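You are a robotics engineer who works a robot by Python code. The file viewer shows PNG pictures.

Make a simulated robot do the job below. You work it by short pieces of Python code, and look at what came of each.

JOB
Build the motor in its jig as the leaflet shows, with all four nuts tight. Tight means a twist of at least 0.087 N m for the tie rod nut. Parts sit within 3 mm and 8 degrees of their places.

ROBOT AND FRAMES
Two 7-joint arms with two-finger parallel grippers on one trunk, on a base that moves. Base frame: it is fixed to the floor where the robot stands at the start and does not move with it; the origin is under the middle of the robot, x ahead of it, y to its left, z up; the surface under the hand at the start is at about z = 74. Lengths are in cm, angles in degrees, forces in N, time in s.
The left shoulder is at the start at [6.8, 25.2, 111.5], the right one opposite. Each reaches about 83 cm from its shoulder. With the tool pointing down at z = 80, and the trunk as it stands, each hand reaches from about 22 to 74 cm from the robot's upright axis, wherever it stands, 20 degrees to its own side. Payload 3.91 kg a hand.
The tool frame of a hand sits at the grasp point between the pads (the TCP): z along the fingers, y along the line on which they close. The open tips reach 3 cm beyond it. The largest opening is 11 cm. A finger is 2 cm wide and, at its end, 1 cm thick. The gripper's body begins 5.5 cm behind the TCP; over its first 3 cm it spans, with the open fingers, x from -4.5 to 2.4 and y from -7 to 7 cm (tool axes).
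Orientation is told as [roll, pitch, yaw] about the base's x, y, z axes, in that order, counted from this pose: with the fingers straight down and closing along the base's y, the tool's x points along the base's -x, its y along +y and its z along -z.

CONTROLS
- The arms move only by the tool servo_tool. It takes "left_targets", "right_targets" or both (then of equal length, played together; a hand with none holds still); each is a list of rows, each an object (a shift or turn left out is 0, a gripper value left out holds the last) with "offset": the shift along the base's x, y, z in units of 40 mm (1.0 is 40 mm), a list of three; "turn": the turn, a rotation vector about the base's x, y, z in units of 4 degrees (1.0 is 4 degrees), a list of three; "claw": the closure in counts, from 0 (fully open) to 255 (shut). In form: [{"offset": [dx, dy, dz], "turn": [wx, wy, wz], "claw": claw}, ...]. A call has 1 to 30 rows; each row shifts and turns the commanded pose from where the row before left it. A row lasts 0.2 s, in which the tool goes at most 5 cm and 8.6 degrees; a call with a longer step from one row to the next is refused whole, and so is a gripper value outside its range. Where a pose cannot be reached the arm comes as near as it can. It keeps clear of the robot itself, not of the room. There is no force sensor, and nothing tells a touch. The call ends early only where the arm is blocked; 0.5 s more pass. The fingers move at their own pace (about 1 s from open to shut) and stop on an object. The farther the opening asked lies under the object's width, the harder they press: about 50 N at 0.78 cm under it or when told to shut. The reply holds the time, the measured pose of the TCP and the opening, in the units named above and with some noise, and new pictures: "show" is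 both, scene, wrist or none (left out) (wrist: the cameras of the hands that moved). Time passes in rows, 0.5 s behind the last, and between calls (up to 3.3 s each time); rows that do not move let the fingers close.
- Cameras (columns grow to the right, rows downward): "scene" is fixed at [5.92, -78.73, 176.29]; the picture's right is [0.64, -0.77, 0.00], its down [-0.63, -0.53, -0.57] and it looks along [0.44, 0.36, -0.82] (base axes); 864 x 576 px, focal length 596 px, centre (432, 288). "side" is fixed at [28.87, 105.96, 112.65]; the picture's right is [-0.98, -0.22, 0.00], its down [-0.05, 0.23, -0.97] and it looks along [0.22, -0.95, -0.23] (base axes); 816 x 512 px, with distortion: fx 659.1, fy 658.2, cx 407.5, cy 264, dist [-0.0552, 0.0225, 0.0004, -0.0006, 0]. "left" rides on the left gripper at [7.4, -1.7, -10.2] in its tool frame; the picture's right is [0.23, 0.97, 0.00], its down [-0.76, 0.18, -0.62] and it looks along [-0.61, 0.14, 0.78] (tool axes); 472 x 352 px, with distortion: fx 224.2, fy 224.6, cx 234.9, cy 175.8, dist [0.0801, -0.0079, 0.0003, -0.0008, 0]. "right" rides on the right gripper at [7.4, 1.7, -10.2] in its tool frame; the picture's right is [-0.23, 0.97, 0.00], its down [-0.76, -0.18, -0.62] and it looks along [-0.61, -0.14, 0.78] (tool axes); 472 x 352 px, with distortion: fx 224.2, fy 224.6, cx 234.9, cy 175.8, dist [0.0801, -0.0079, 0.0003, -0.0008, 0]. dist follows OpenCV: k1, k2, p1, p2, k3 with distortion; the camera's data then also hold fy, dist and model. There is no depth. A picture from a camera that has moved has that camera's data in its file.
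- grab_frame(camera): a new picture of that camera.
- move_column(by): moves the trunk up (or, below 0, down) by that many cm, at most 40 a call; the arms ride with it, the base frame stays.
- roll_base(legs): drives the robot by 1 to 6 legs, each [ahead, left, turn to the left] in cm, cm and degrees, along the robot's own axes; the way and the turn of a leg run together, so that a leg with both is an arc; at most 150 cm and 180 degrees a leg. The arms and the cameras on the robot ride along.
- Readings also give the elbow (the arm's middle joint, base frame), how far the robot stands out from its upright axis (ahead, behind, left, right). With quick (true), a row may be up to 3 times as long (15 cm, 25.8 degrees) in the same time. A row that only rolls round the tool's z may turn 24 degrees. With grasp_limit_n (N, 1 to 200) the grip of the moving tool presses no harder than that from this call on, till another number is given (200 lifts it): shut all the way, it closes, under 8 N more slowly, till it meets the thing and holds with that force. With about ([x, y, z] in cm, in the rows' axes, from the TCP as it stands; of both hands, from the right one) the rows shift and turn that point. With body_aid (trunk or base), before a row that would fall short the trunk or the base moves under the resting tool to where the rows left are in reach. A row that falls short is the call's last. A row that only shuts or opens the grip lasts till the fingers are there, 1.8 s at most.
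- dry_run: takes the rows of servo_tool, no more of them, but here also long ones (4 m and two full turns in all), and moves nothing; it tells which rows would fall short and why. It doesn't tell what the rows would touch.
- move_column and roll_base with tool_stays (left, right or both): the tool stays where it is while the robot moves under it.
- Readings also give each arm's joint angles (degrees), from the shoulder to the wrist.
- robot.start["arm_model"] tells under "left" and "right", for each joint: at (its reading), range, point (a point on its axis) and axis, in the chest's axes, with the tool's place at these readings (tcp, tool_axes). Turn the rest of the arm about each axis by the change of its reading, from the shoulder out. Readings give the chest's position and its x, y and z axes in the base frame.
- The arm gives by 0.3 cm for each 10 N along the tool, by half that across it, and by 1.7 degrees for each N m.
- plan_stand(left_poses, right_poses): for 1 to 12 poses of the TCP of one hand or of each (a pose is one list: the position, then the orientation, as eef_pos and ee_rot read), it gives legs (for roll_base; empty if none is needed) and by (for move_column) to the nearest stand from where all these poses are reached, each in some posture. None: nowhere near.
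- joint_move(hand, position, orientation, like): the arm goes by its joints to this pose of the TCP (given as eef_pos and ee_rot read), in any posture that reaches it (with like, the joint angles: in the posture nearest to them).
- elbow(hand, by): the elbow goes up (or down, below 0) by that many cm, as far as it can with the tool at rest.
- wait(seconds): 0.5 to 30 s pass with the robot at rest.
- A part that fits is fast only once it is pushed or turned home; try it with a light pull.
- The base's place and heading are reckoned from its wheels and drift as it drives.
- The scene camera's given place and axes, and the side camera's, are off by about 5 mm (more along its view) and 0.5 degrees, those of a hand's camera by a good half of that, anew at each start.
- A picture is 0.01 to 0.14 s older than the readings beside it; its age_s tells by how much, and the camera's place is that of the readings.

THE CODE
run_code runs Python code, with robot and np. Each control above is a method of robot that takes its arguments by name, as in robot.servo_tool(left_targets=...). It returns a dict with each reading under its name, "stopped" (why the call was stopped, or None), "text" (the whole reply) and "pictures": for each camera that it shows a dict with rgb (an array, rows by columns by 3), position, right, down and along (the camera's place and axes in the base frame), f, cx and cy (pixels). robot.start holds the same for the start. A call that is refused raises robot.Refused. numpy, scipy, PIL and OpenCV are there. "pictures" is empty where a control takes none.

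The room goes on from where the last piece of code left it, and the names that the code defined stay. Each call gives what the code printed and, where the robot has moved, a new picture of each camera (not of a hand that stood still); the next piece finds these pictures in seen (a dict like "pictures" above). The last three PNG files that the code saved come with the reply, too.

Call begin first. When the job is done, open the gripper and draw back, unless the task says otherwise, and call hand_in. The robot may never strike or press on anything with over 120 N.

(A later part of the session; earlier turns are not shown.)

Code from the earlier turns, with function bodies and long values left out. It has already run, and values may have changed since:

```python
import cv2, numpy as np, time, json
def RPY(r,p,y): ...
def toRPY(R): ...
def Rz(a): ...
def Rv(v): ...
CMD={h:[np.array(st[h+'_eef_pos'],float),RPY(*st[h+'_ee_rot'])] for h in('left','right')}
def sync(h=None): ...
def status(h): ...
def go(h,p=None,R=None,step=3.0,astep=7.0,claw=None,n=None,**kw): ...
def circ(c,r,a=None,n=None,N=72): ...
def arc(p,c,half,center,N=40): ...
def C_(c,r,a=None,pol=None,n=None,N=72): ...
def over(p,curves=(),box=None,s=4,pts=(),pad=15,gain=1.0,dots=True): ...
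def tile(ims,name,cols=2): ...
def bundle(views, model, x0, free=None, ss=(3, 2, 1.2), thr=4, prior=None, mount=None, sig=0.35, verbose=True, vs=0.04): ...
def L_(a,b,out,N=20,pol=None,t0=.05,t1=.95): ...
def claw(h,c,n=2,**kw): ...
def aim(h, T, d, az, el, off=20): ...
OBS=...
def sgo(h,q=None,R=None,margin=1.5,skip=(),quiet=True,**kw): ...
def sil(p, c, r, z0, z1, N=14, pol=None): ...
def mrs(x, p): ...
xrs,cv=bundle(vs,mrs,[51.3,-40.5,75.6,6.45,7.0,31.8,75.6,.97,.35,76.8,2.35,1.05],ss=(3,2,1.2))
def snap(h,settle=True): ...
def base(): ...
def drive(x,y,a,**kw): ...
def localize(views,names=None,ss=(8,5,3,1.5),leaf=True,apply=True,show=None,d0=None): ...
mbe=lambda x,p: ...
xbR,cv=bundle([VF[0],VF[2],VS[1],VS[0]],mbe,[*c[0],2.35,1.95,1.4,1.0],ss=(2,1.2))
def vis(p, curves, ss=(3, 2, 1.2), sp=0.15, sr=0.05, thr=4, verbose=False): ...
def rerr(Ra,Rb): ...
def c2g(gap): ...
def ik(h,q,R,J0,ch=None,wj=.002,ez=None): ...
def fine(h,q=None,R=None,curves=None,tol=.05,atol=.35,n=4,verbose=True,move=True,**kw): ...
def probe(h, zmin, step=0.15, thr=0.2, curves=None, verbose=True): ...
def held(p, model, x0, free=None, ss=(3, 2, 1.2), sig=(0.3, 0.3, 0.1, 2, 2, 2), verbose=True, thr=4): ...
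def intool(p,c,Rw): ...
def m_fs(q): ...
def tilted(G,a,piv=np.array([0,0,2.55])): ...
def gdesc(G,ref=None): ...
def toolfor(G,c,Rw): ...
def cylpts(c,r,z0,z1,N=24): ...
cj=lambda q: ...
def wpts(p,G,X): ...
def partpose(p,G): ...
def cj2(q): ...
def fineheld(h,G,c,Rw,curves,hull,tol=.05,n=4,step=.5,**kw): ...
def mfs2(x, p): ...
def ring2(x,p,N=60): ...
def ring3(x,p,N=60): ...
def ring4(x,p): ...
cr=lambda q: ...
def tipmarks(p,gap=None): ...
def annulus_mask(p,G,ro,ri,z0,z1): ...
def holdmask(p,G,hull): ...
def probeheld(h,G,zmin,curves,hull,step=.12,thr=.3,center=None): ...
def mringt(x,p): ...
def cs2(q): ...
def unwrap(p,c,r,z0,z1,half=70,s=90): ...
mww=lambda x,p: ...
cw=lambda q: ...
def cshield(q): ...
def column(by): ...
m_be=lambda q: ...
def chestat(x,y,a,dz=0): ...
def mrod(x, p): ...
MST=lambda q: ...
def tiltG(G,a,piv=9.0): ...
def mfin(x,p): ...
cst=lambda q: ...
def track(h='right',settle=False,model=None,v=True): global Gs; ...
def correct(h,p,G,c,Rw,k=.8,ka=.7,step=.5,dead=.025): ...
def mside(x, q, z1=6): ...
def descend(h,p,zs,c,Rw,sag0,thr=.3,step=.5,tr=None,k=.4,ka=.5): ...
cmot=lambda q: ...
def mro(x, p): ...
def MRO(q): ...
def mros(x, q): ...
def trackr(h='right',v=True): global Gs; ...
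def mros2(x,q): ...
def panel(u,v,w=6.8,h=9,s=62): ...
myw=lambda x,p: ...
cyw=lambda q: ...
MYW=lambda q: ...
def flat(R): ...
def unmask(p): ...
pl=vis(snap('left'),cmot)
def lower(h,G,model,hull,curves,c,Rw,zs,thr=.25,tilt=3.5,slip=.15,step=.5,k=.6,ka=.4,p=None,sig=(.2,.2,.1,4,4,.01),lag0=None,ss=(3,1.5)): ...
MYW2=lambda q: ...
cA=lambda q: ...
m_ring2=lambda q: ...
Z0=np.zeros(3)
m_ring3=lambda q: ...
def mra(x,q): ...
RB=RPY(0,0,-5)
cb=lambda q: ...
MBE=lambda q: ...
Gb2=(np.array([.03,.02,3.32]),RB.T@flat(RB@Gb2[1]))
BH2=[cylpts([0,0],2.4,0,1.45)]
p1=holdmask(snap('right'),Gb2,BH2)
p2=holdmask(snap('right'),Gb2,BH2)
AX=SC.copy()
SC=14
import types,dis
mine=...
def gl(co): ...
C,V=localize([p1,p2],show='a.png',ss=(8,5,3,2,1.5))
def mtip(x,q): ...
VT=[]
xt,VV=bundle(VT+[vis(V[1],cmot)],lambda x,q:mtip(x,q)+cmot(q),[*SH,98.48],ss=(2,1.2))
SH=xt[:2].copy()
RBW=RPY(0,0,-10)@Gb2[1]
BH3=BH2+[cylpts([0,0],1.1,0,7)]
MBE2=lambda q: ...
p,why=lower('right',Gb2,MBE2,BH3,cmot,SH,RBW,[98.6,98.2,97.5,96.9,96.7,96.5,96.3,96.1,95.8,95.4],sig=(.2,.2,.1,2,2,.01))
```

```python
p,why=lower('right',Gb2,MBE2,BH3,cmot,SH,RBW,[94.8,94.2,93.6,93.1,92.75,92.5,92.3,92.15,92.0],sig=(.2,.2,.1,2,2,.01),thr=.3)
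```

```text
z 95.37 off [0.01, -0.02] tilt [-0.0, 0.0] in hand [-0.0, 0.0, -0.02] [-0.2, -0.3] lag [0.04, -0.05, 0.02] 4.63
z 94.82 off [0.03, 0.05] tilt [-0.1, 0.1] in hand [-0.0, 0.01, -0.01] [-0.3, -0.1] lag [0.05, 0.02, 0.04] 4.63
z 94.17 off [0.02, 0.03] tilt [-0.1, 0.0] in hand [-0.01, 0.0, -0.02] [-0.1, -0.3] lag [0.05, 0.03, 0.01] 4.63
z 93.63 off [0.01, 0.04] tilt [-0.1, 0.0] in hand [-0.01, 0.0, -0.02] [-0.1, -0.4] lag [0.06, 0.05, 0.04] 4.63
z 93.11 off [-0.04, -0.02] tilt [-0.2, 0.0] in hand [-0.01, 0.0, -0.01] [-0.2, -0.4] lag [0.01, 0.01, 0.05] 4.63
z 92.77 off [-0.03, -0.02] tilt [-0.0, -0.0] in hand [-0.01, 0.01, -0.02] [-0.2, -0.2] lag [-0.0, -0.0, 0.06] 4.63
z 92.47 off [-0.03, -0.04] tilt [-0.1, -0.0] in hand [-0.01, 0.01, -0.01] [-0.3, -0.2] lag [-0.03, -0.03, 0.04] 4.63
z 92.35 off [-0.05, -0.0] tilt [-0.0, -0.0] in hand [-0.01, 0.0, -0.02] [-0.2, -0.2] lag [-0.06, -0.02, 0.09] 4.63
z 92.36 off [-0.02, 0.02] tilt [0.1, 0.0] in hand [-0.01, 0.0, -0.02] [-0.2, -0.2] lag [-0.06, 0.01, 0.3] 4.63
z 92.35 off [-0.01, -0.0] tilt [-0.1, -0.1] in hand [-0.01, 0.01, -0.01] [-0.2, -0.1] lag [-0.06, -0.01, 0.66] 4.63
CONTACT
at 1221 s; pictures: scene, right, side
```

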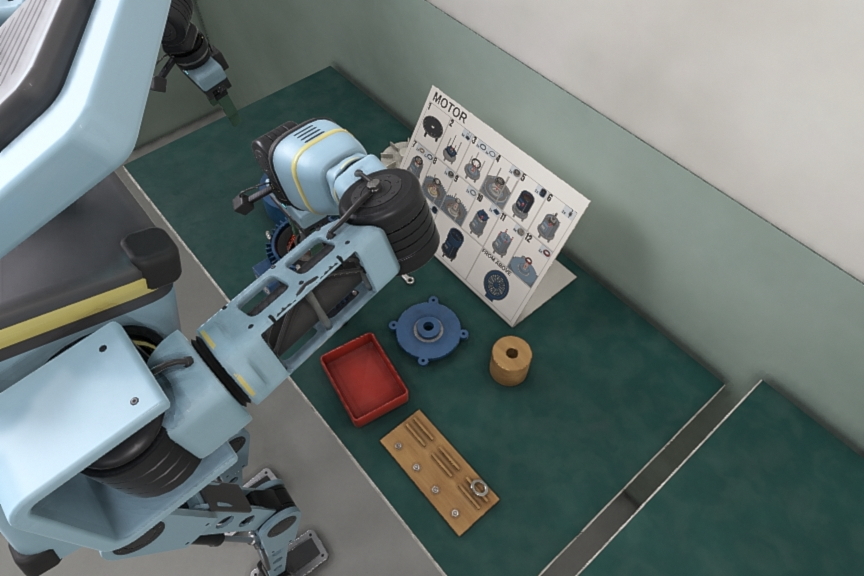

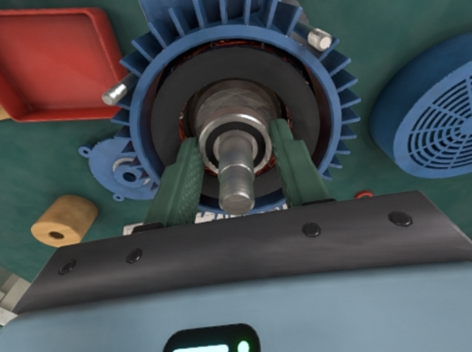

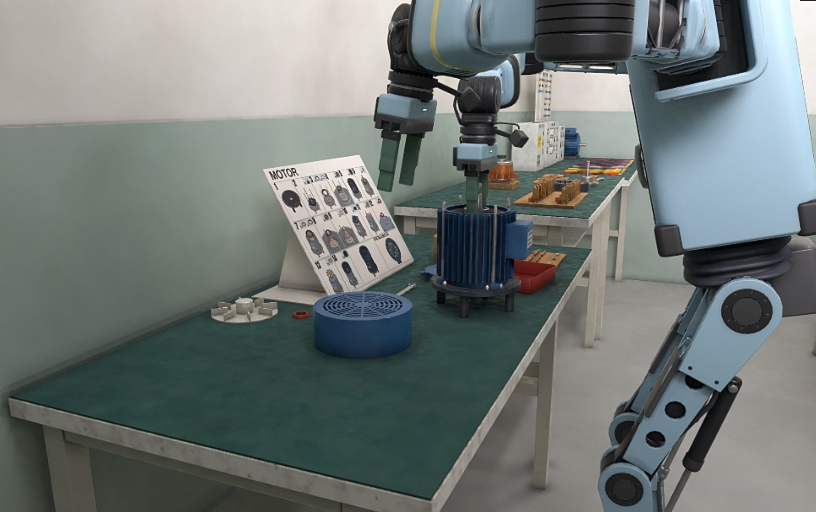

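```python
go('right',CMD['right'][0]+[0,0,.6],quiet=True);print(claw('right',c2g(5.1)))
go('right',[*SH,98.5],quiet=True,step=1);pa=vis(snap('right'),cmot)
go('right',[*SH,103.5],quiet=True,step=1.5);pb=vis(snap('right'),cmot)
x,VV=bundle([pa,pb],lambda x,q:mbe(x,q)[1:3]+cmot(q),[*SH,93.75,*xbR[3:]],free=[0,1,2],ss=(3,2,1.2))
x2,VV=bundle([pa,pb],lambda x,q:mra(x,q)+cmot(q),[*AX,92.2,0,0],ss=(3,2,1.2))
ims=[over(pb,[],box=(150,0,320,170),s=5,gain=1.3)]
sgo('right',[40,-45,103.5],[0,0,0]);claw('right',c2g(6),grasp_limit_n=200)
VQ=[]
for q,R in [([35,-66.8,86],[0,0,-10]),([33.3,-66.8,80.5],[0,0,-10]),([33.3,-66.8,80.5],[0,0,35]),([33.3,-66.8,80.5],[0,0,80]),([33.8,-66.8,81],[0,0,125])]:
    try: sgo('right',q,R)
    except RuntimeError as e: print(e);continue
    VQ.append(snap('right'))
status('right')
ims+=[over(p,[],pts=[np.array([33.3,-66.8,75.1])],s=9,pad=45) for p in VQ]
tile(ims[:2],'a.png',2);tile(ims[2:],'b.png',2)
```

```text
5.1
fit [43.524, -18.594, 93.792, 2.35, 1.925, 1.427, 1.005] 
 sd [0.013, 0.007, 0.035] n [446, 452] mad px 0.196 view corr [0.01, 0.016, 0.075, 0.002, 0.004, 0.001]
fit [43.45, -18.546, 92.147, 0.001, 0.049] 
 sd [0.006, 0.005, 0.017, 0.216, 0.28] n [461, 471] mad px 0.197 view corr [0.011, 0.015, 0.078, 0.004, 0.012, 0.0]
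right pos [ 33.75 -67.02  81.04] rpy [ -0.1  -0.3 124.7] gap 5.99 err [-0.05 -0.22  0.04] [ 0.3   0.09 -0.19] J [94.6, 69.8, -120.5, 105.3, 74.0, -53.0, -93.0] t 1241.0
at 1241 s; pictures: scene, right, side, a.png, b.png
```

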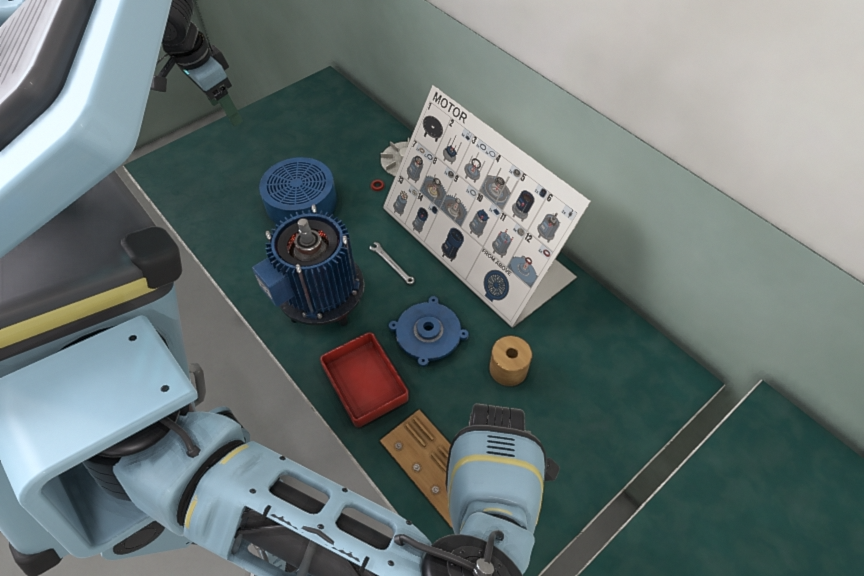

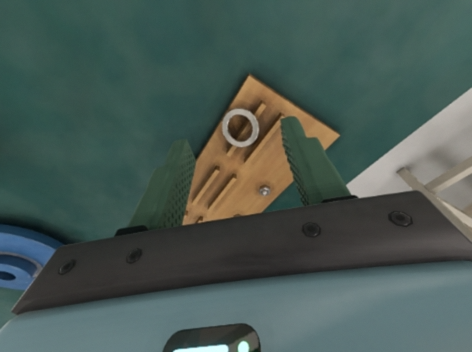

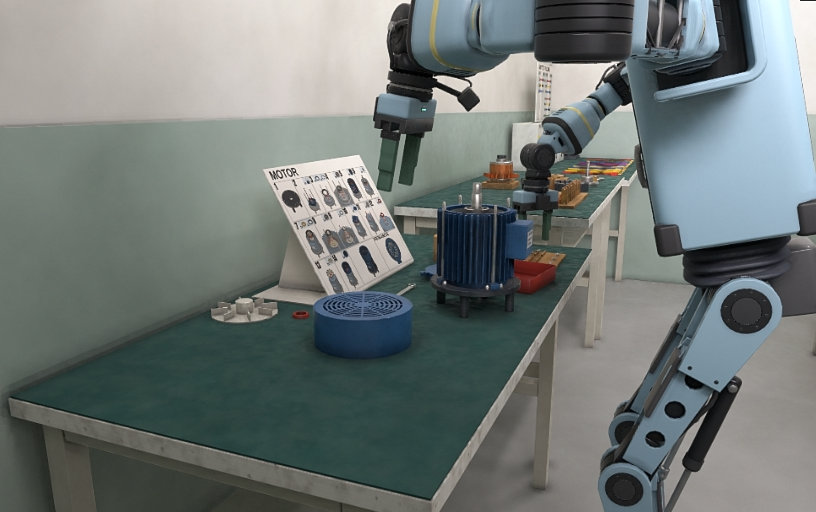

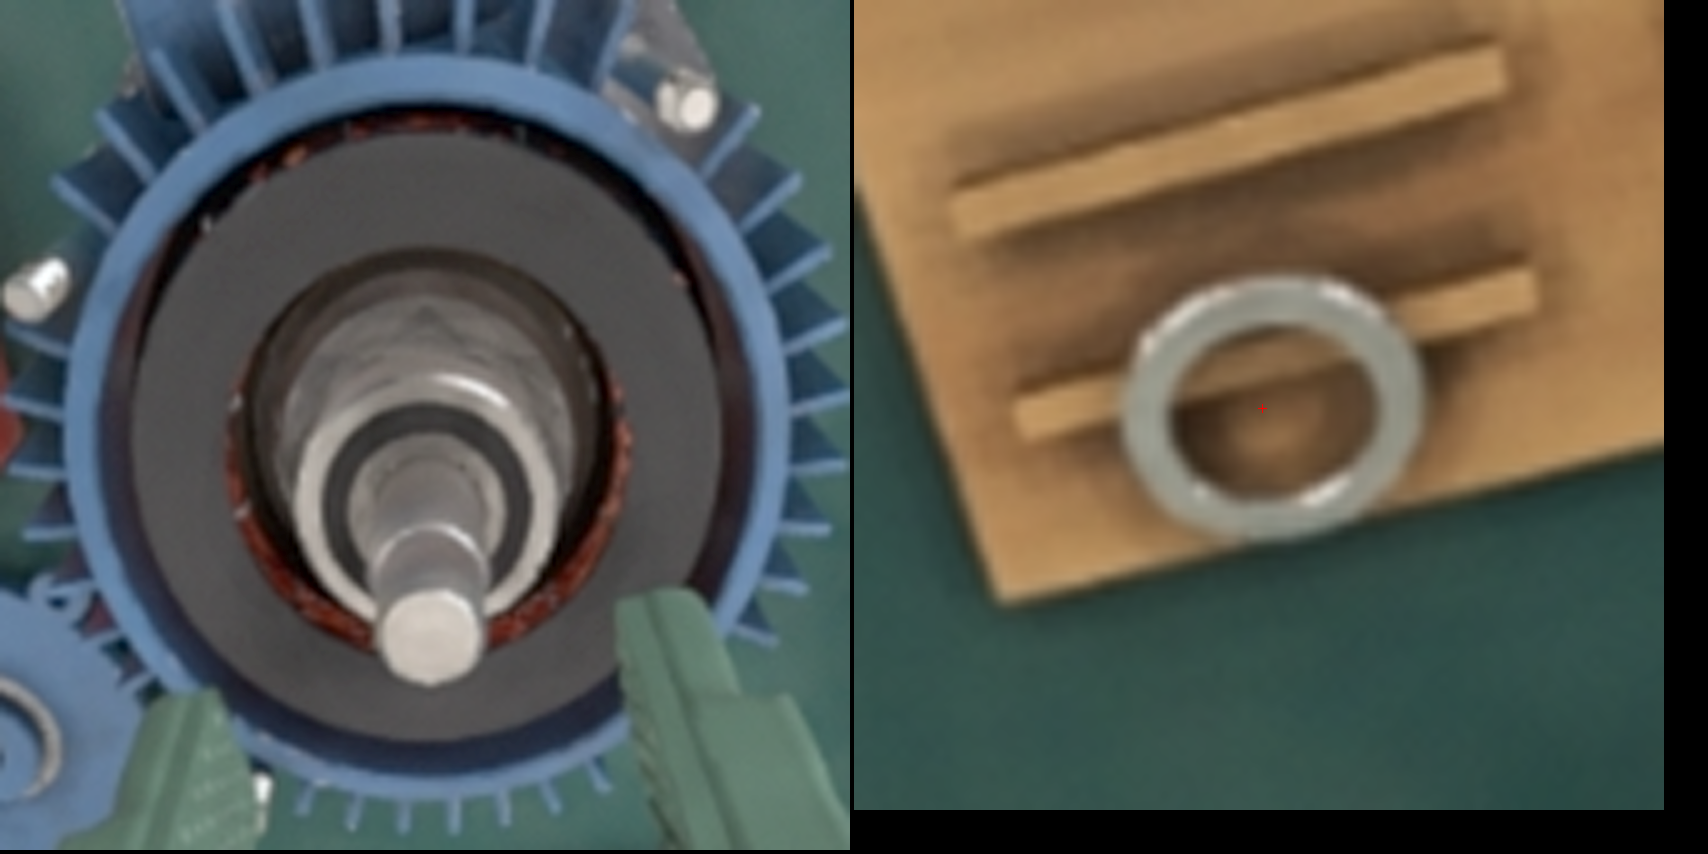

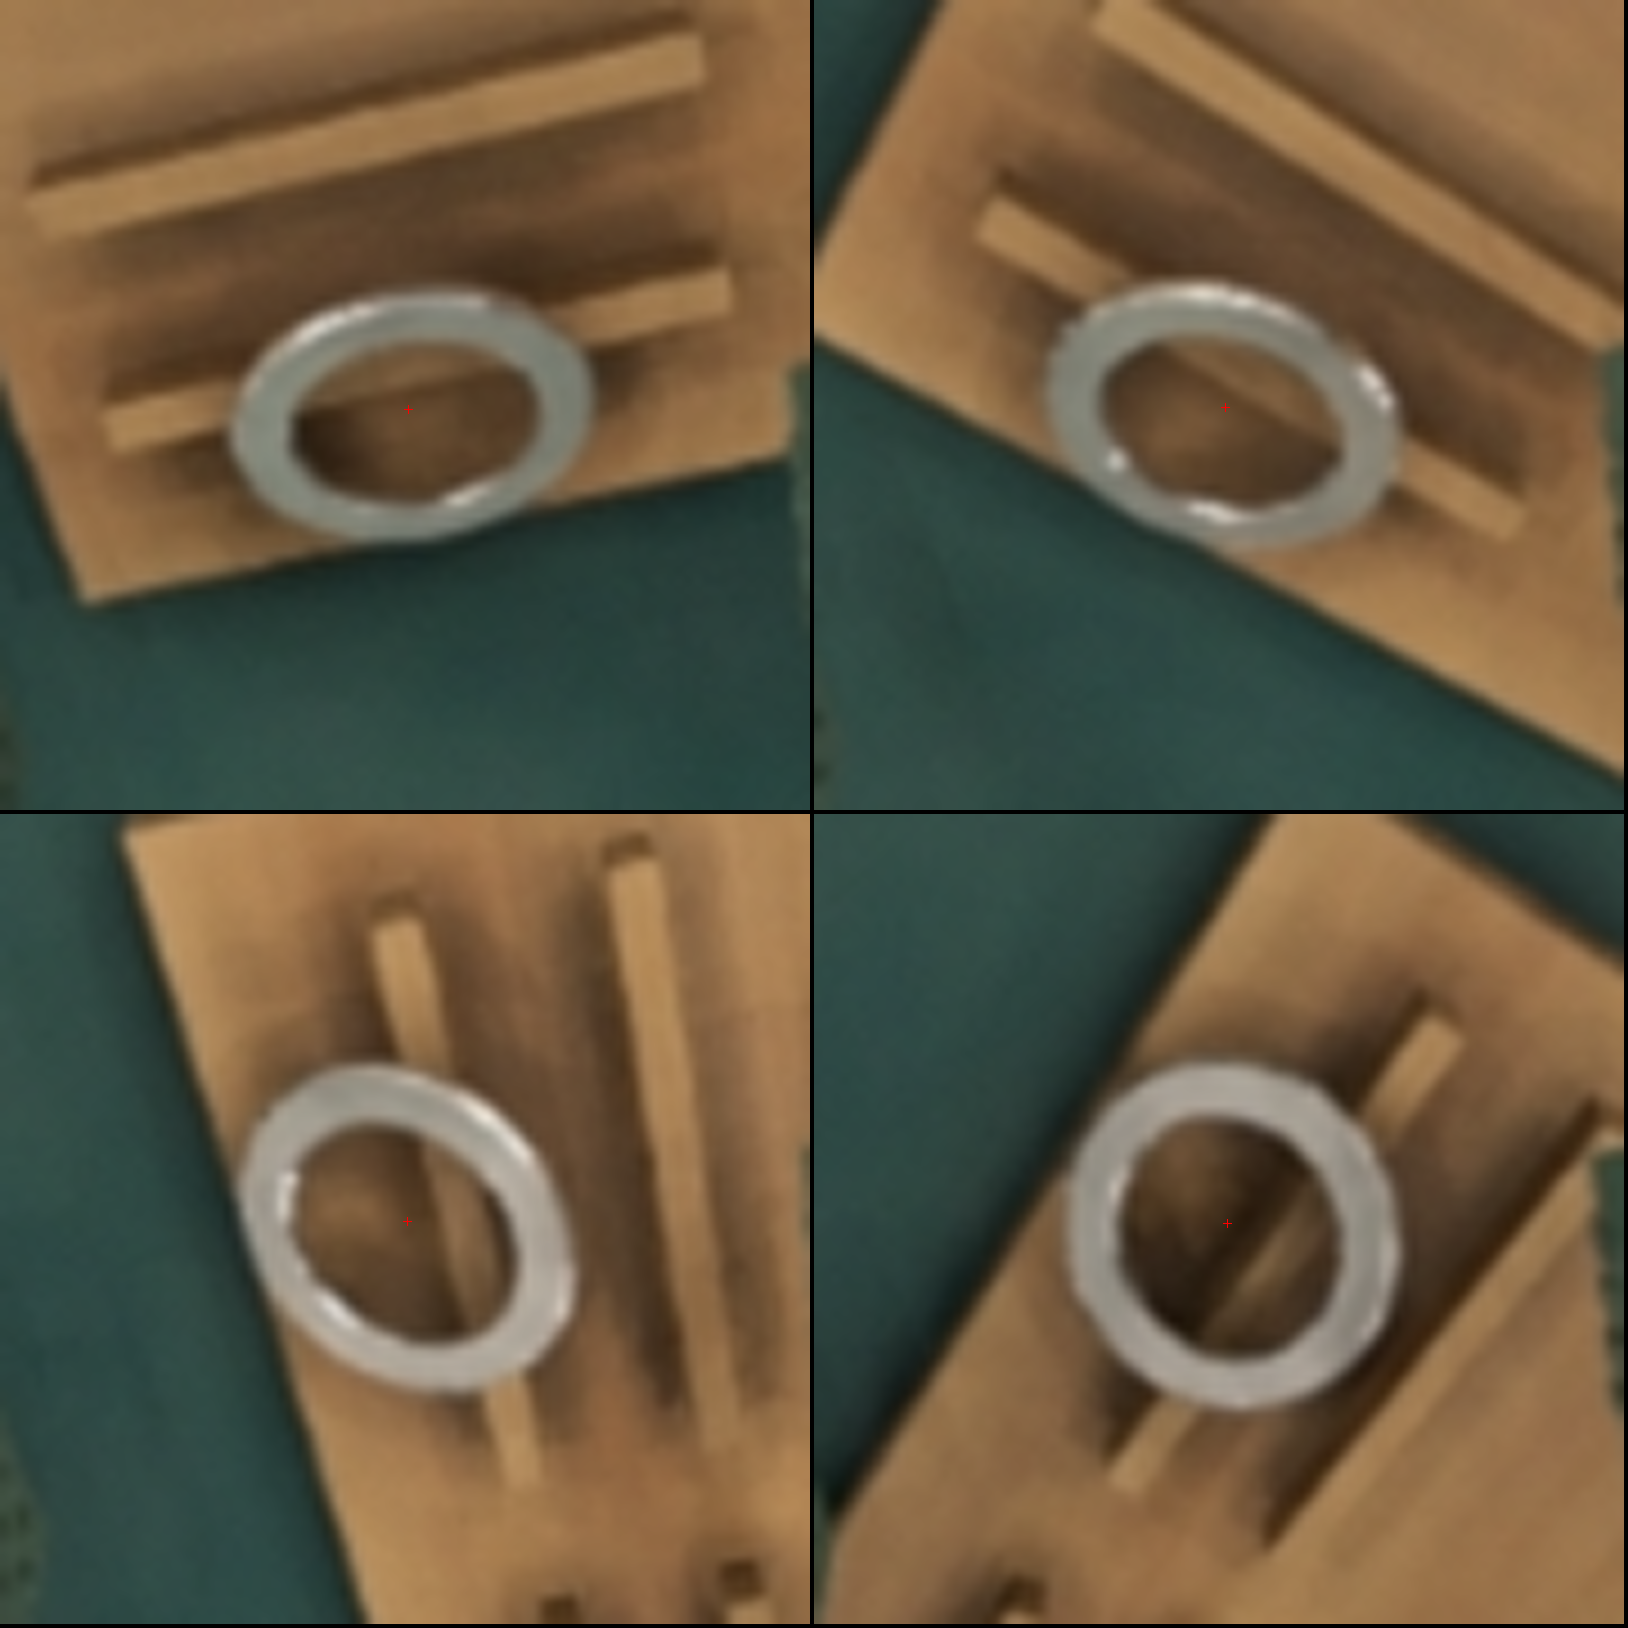

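```python
SP=np.array([-.1,.3,.9])
def msr(x,q):
    Rp=Rv([-x[4],x[3],0]);c=np.array(x[:3])
    return [C_(c,x[5],n=Rp,N=60,pol=-SP),C_(c,x[6],n=Rp,N=48,pol=SP)]
xs_,VQ2=bundle(VQ,msr,[33.3,-66.75,75.15,19,-3,1.45,1.03],ss=(4,3,2,1.2))
def mrail(x,q):
    u=Rz(x[3])[:,1];v=Rz(x[3])[:,0];o=[]
    for k in(0,1):
        c=np.array(x[:3])-k*x[4]*v
        for sg in(-1,1):
            for a,b in((-2.3,-1.6),(1.6,2.3)) if k==0 else ((-2.3,2.3),): o.append(L_(c+a*u+sg*x[5]*v,c+b*u+sg*x[5]*v,sg*v,8 if k==0 else 20,pol=[-.8,-.6,-.3]))
        for sg in(-1,1): o.append(L_(c+sg*x[6]*u-.12*v,c+sg*x[6]*u+.12*v,sg*u,4,pol=[-.8,-.6,-.3]))
    return o
xrl,_=bundle(VQ2,mrail,[32.85,-66.6,75.22,-9.6,1.8,.2,2.5],ss=(5,3,2,1.2),vs=.005)
tile([over(p,msr(xs_,p)+mrail(xrl,p),s=9,pad=8) for p in VQ2[1:]],'b.png',2)
```

```text
fit [33.334, -66.779, 75.365, 23.359, -4.315, 1.509, 1.022] 
 sd [0.022, 0.02, 0.052, 0.236, 0.232, 0.005, 0.004] n [107, 108, 107, 108, 108] mad px 0.214 view corr [0.021, 0.038, 0.01, 0.005, 0.003, 0.001]
fit [32.826, -66.611, 75.355, -9.656, 1.804, 0.196, 2.612] 
 sd [0.004, 0.006, 0.01, 0.056, 0.003, 0.002, 0.005] n [81, 88, 81, 88, 76] mad px 0.132 view corr [0.008, 0.003, 0.003, 0.0, 0.001, 0.0]
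at 1241 s; pictures: b.png
```

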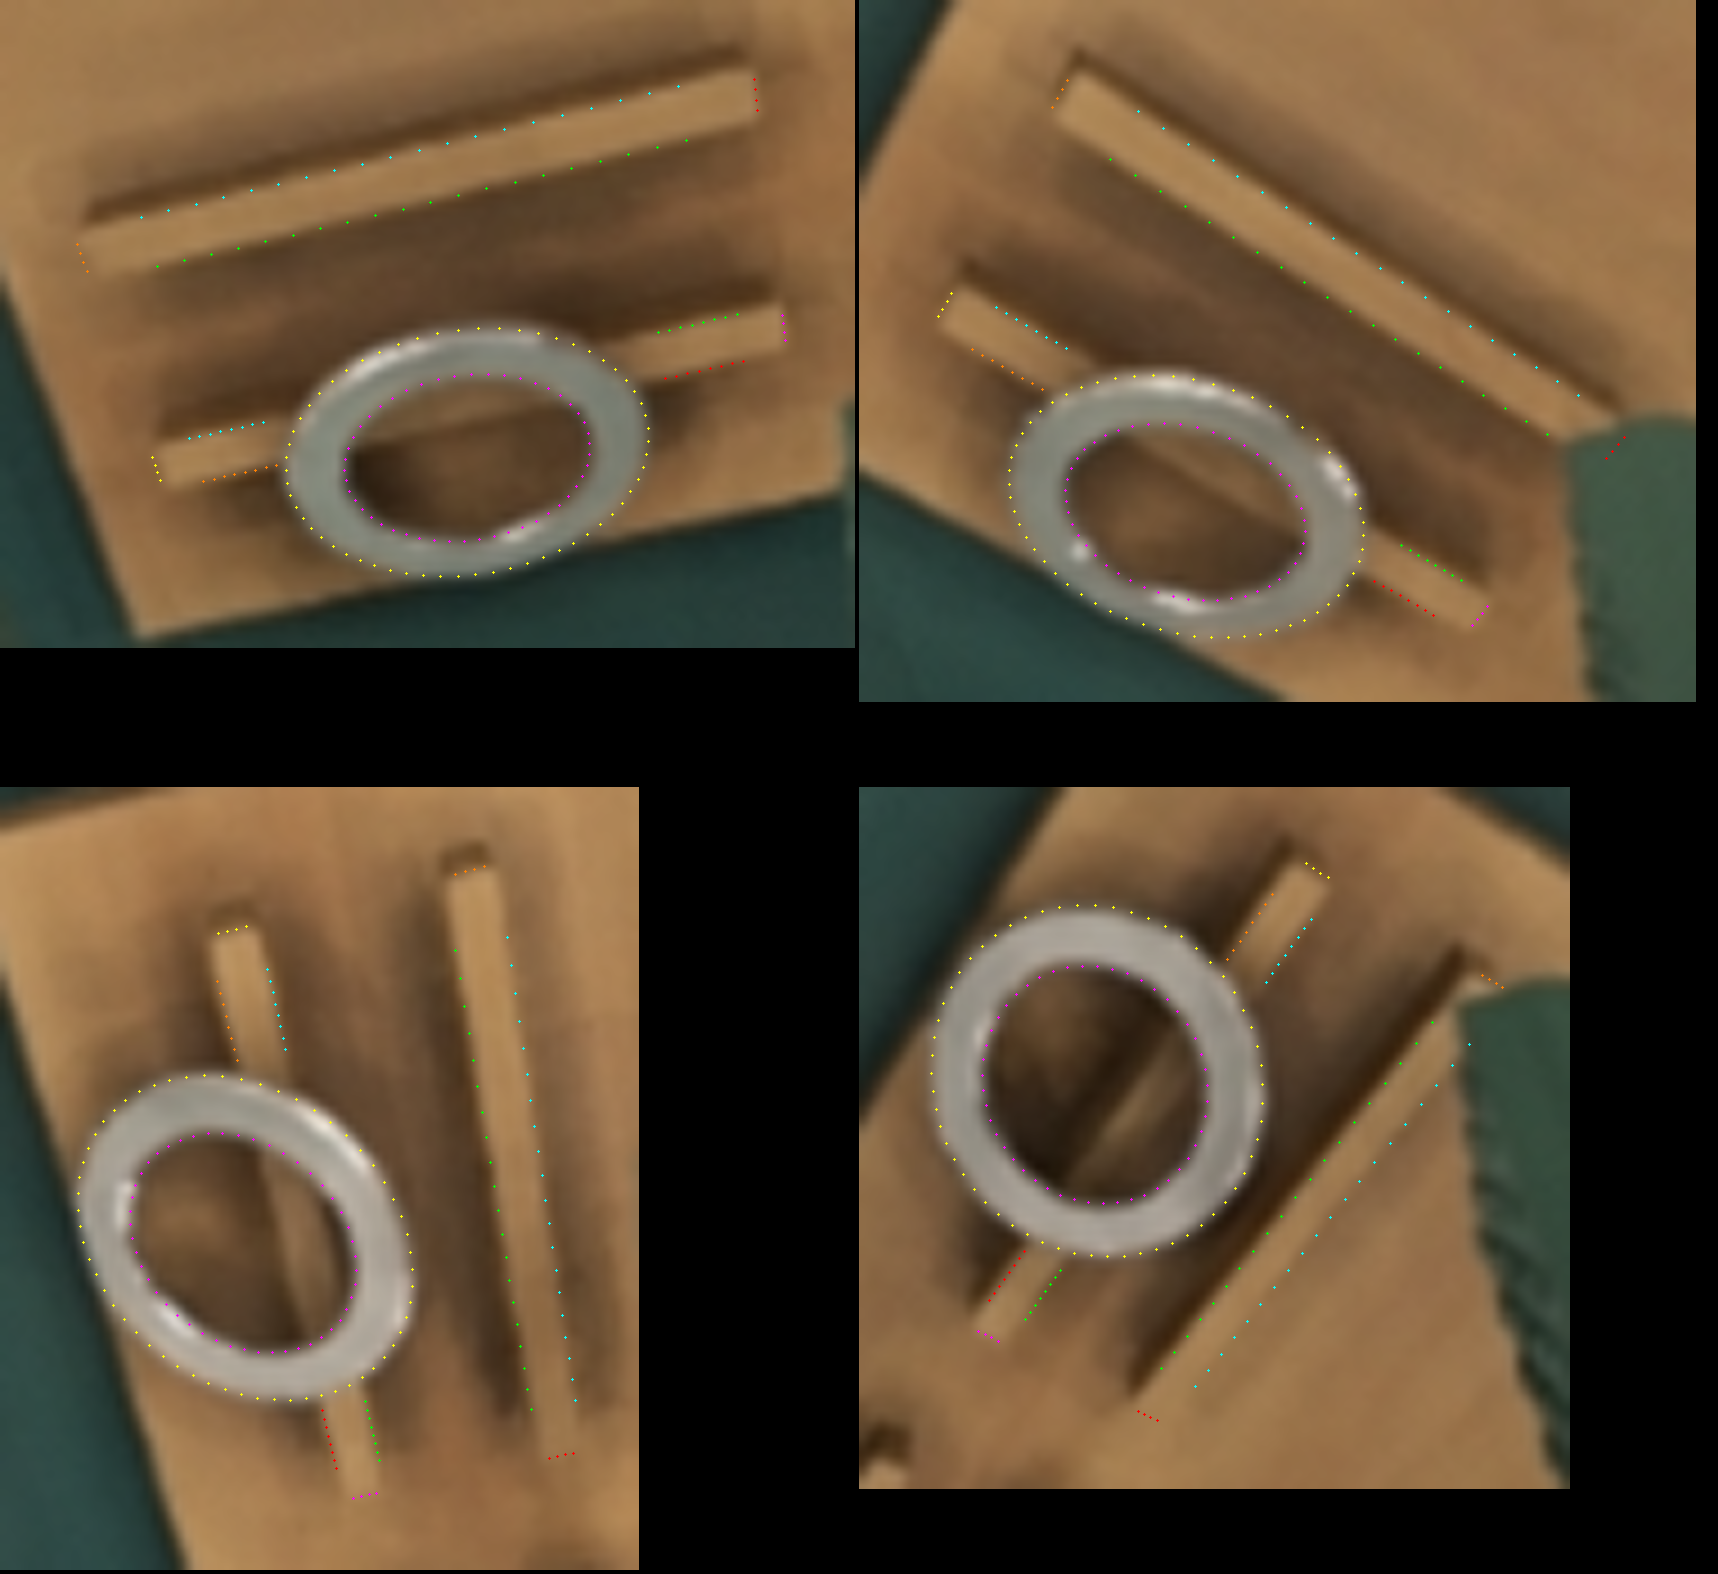

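```python
RQ=RPY(0,0,-9.65);vq=Rz(-9.65)[:,0]
claw('right',c2g(3.8))
sgo('right',[33.8,-66.8,81],[0,0,60]);sgo('right',[*(xs_[:3]+.75*vq)[:2],80.3],RQ)
csr=lambda q:msr(xs_,q)+mrail(xrl,q)
tq=(xs_[:3]+.75*vq)[:2]
p=fine('right',[*tq,79.2],RQ,curves=csr,step=.5,tol=.04)
p=fine('right',[*tq,78.5],RQ,curves=csr,step=.3,tol=.03,n=5)
ims=[over(p,csr(p),s=7,pad=15)]
p=fine('right',[*tq,78.0],RQ,curves=csr,step=.2,tol=.04,n=1);p0=p
ims+=[over(p,csr(p),s=7,pad=15)];tile(ims,'a.png',2)
```

```text
fine right [ 34.07 -66.9   79.2 ] err [0.023, 0.013, -0.055] [0.02 0.32 0.03] it 3 mad 0.22 n 195 [85.3, 69.1, -111.0, 103.2, 71.5, -54.4, 41.1] [11.99, -77.16, 116.97]
fine right [ 34.07 -66.9   78.5 ] err [-0.003, 0.037, 0.008] [-0.05  0.29  0.11] it 5 mad 0.23 n 180 [84.3, 68.5, -111.0, 102.3, 71.1, -53.5, 41.2] [12.24, -77.13, 116.66]
fine right [ 34.07 -66.9   78.  ] err [-0.115, -0.018, 0.286] [0.08 0.41 0.09] it 1 mad 0.21 n 174 [83.9, 68.2, -110.8, 101.7, 71.4, -53.3, 40.7] [11.91, -76.84, 116.7]
at 1260 s; pictures: scene, right, side, a.png
```

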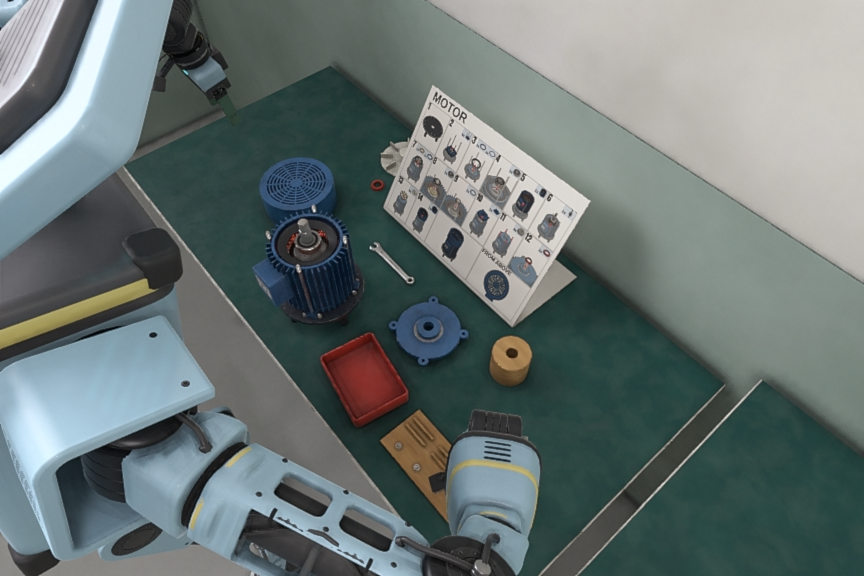

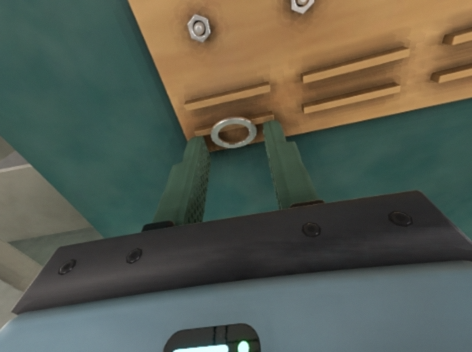

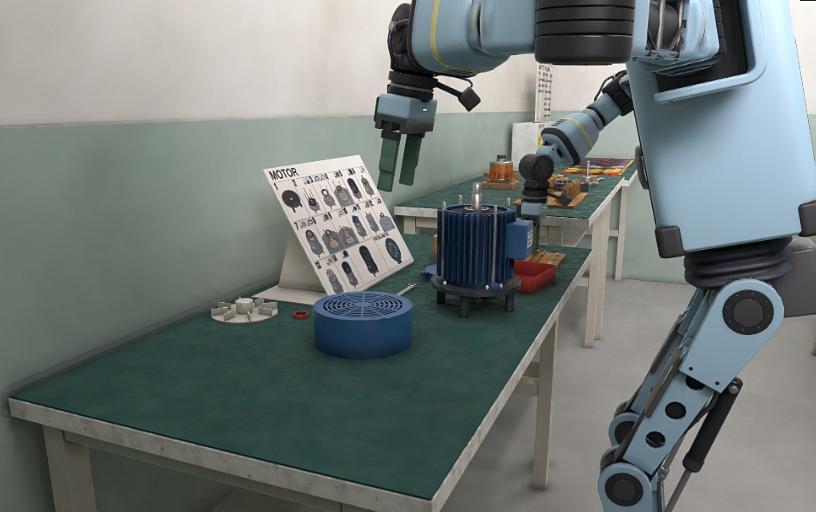

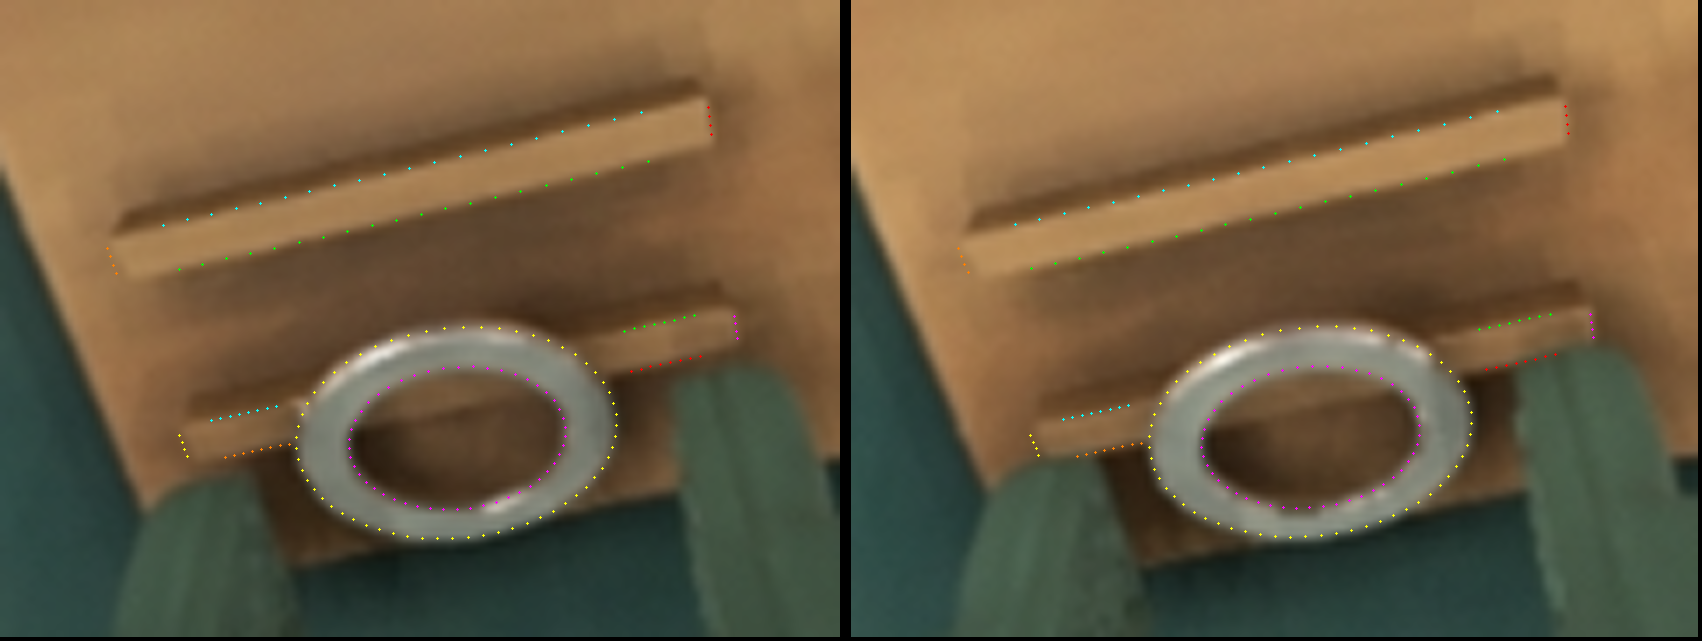

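```python
go('right',CMD['right'][0]+[0,0,.9],quiet=True,step=.3);sync('right')
tq=(xs_[:3]+.79*vq)[:2]
p=fine('right',[*tq,78.55],RQ,curves=csr,step=.3,tol=.035,n=5)
def stepdown(h,p,c,zs,curves,Rw,thr=.17,k=.6):
    l0=(p['T']-CMD[h][0])[2]
    for z in zs:
        e=p['T']-[*c[:2],z];d=-e*[k,k,1];d[:2]*=abs(e[:2])>.02
        go(h,CMD[h][0]+d,quiet=True,step=.3);p=vis(snap(h),curves,sp=.1) if curves else snap(h);lag=p['T']-CMD[h][0]
        print('z %.2f'%p['T'][2],'off',np.round(p['T'][:2]-c[:2],2),rerr(p['R'],Rw),'lag',np.round(lag,2))
        if lag[2]>l0+thr: print('CONTACT');return p,True
        l0=.7*l0+.3*lag[2]
    return p,False
p,hit=stepdown('right',p,tq,[78.38,78.22,78.08,77.95],csr,RQ);p0=p
tile([over(p,csr(p),s=7,pad=15)],'a.png',1)
```

```text
fine right [ 34.11 -66.91  78.55] err [-0.021, -0.006, 0.028] [0.02 0.4  0.08] it 5 mad 0.27 n 184 [85.0, 68.1, -112.2, 101.8, 71.7, -53.1, 41.0] [12.52, -76.86, 116.61]
z 78.36 off [ 0.05 -0.08] [0.07 0.45 0.06] lag [ 0.05 -0.08 -0.01]
z 78.26 off [-0.02  0.01] [-0.04  0.37  0.09] lag [ 0.01 -0.04  0.04]
z 78.06 off [-0.02  0.02] [-0.01  0.38  0.1 ] lag [ 0.   -0.03  0.02]
z 77.92 off [-0.01  0.01] [0.06 0.38 0.05] lag [ 0.01 -0.03 -0.01]
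at 1272 s; pictures: scene, right, side, a.png
```

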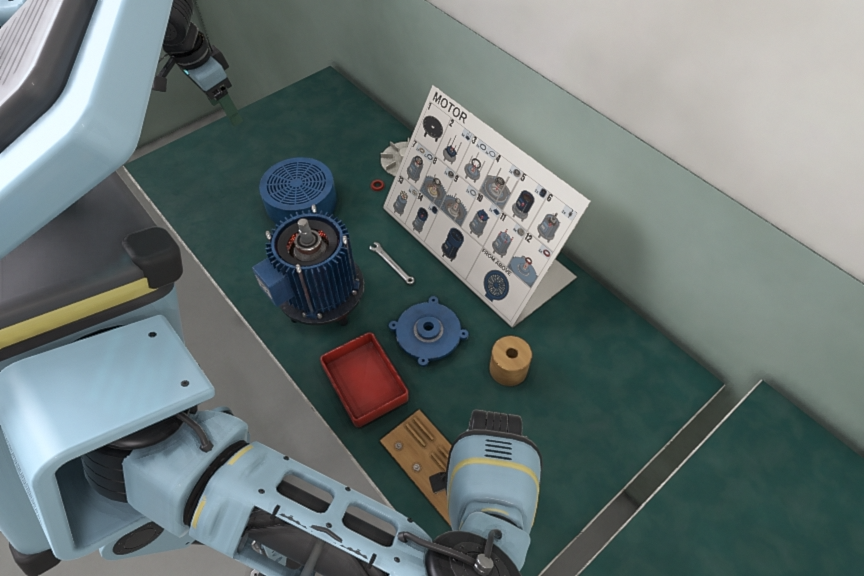

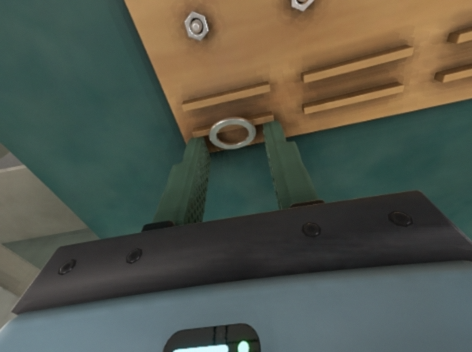

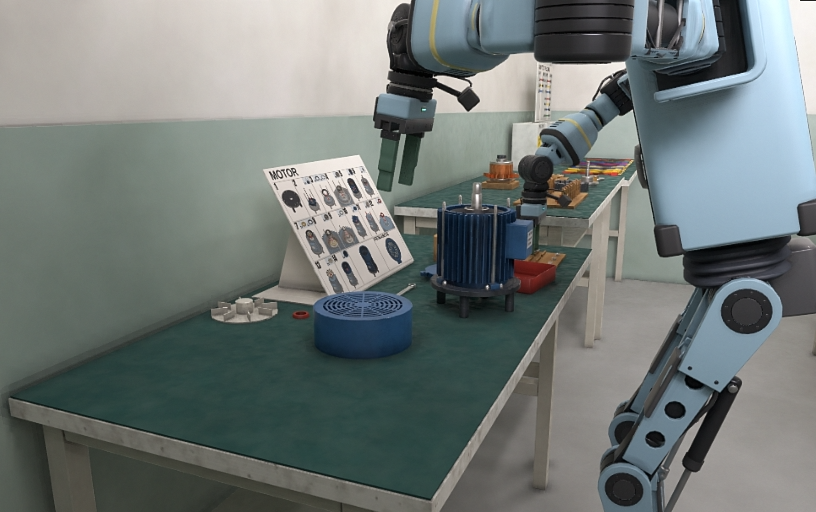

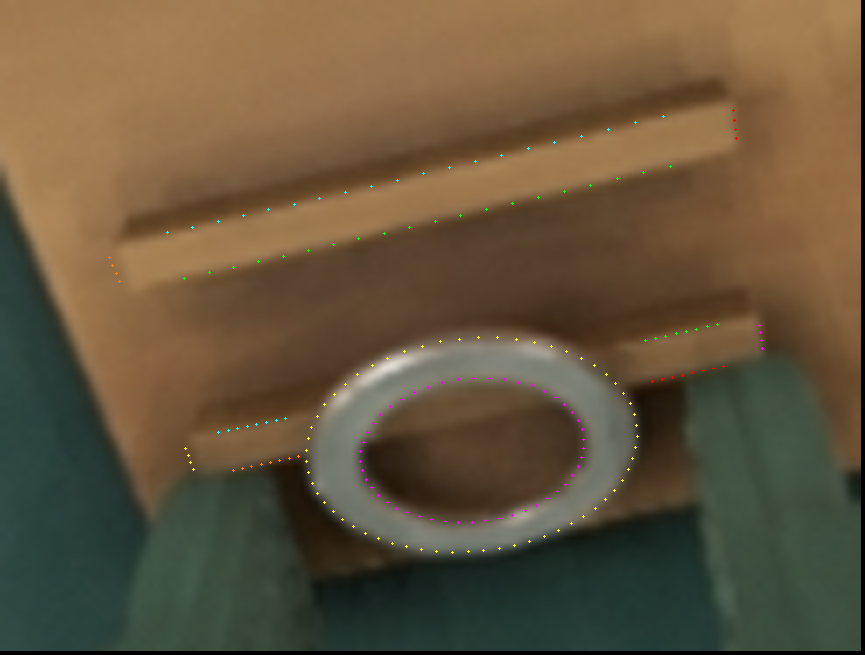

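```python
go('right',CMD['right'][0]-.05*vq,quiet=True)
print(claw('right',c2g(3.3)));print(claw('right',255,n=6,grasp_limit_n=7))
MSR=lambda q:[C_([0,0,0],xs_[5],N=60,pol=None),C_([0,0,0],xs_[6],N=48,pol=None)]
p=vis(snap('right'),lambda q:mrail(xrl,q),sp=.1);G0=intool(p,xs_[:3],Rv([-xs_[4],xs_[3],0])@Rz(-9.65));G,q=held(unmask(p),MSR,G0,sig=(.2,.2,.1,4,4,.01));gdesc(G0);gdesc(G);ims=[over(q,MSR(q),s=8,pad=25)]
go('right',CMD['right'][0]+[0.05,0,1.0],step=.25,quiet=True);go('right',CMD['right'][0]+[0,0,1.5],step=.5,quiet=True)
p=snap('right');Gq,q=held(unmask(p),MSR,G,sig=(.2,.2,.1,4,4,.01));gdesc(Gq);print(p['gap'])
tile(ims+[over(q,MSR(q),s=8,pad=25)],'a.png',2)
```

```text
3.32
2.95
held t [0.693, 0.008, 2.646] rot vs nominal [-0.18 -0.77 -0.  ] n 93 mad 0.19
  t [0.728, 0.009, 2.686] axis in tool [-22.72, -0.36] lug az 179.98
  t [0.693, 0.008, 2.646] axis in tool [-22.02, -0.18] lug az 179.98
held t [0.687, 0.005, 2.661] rot vs nominal [ 0.13  0.37 -0.  ] n 91 mad 0.24
  t [0.687, 0.005, 2.661] axis in tool [-22.36, -0.32] lug az 179.98
2.95
at 1278 s; pictures: scene, right, side, a.png
```

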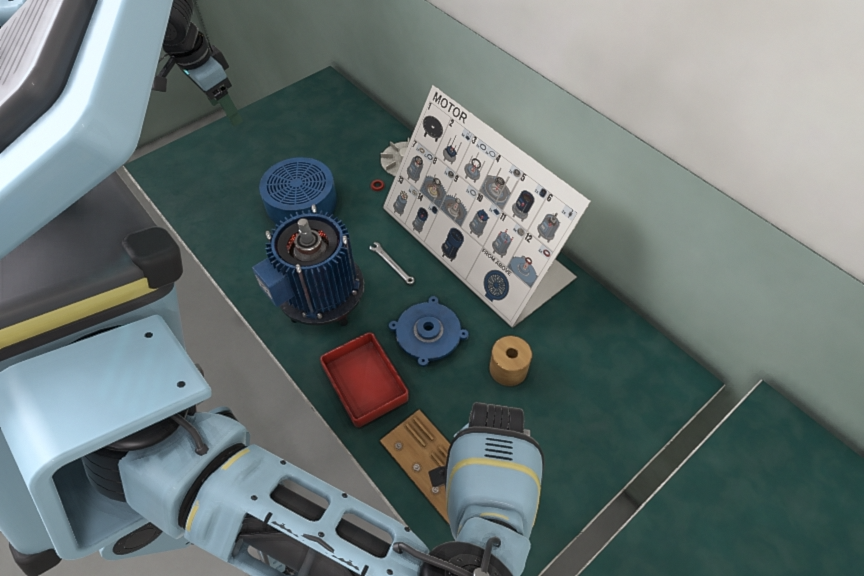

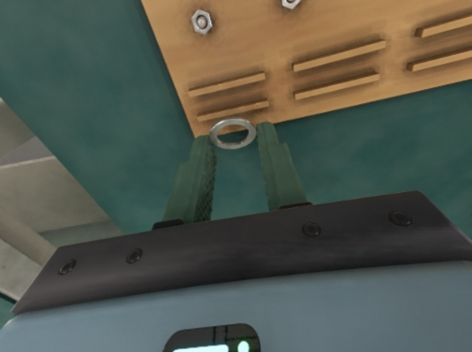

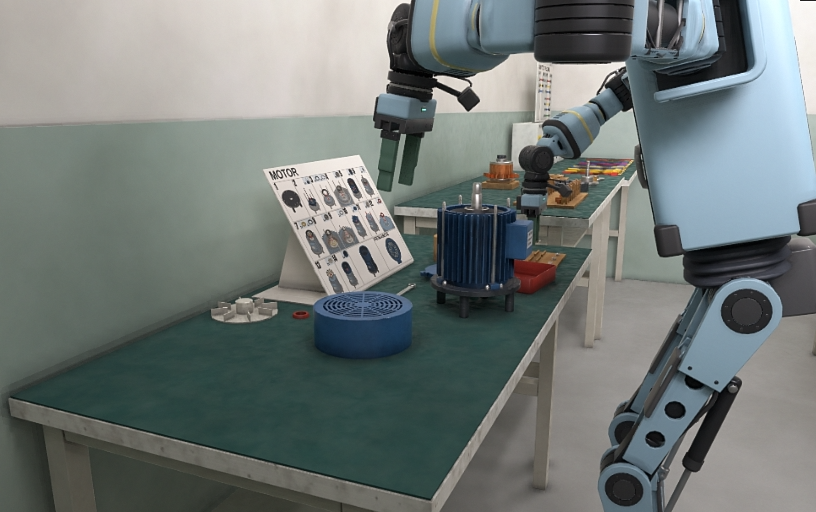

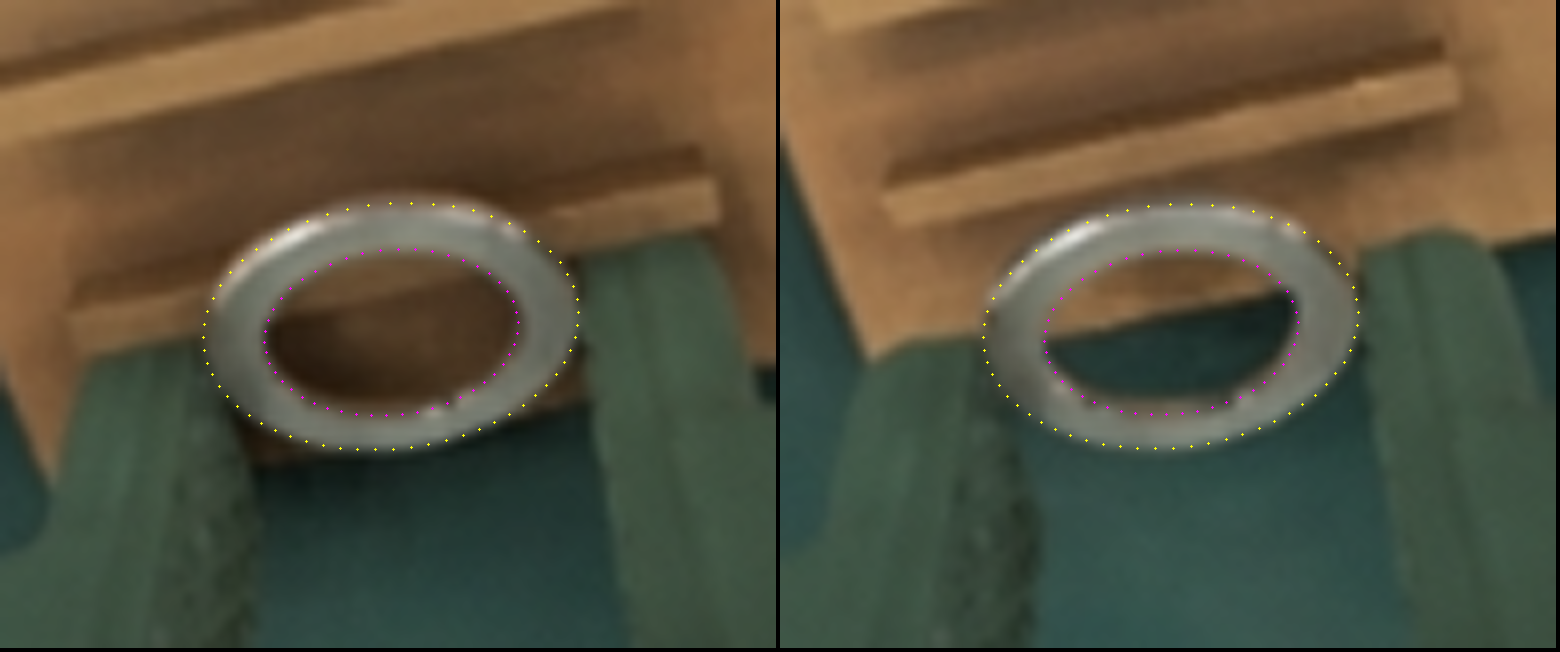

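```python
RQW=Rz(-9.65);QH=[cylpts([0,0],1.6,-.2,.05)]
q,R=toolfor(Gq,[*SH,100.8],RQW);print(q,toRPY(R))
sgo('right',[36,-60,92],RQ,step=2);sgo('right',[40,-45,104],R,step=2);sgo('right',q,R,step=2,margin=1.2)
claw('left',0)
ql,Rl=aim('left',[*AX,97],24,-100,14);OBS['col']=('c',AX[0]-2,AX[1],7.5,140);sgo('left',[50,2,104],[0,-35,-70]);sgo('left',ql,Rl,margin=1.5);del OBS['col']
p=fineheld('right',Gq,[*SH,99.1],RQW,cmot,QH,tol=.04,step=.7)
G,qq=held(unmask(p),MSR,Gq,sig=(.2,.2,.1,4,4,.01));gdesc(G)
pl=vis(snap('left'),lambda q:cmot(q)+mtip([*SH,98.45],q))
tile([over(p,[wpts(p,Gq,circ([0,0,0],1.02)),wpts(p,Gq,circ([0,0,0],1.5)),circ([*SH,98.45],.8)],s=11,pad=18),over(pl,[wpts(p,Gq,circ([0,0,0],1.5)),circ([*SH,98.45],.8)],s=12,pad=18,gain=1.3)],'a.png',2)
```

```text
[ 43.13 -18.5  103.52] [ -0.35 -22.97  -9.54]
Traceback (most recent call last):
  File "code142", line 5, in <module>
    ql,Rl=aim('left',[*AX,97],24,-100,14);OBS['col']=('c',AX[0]-2,AX[1],7.5,140);sgo('left',[50,2,104],[0,-35,-70]);sgo('left',ql,Rl,margin=1.5);del OBS['col']
                                                                                                                    ~~~^^^^^^^^^^^^^^^^^^^^^^^^^
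  File "code27", line 44, in sgo
    if c[0]<margin: raise RuntimeError('too near %s'%(c,))
                    ^^^^^^^^^^^^^^^^^^^^^^^^^^^^^^^^^^^^^^
RuntimeError: too near (1.0, 'col')
at 1289 s; pictures: scene, right, left, side
```

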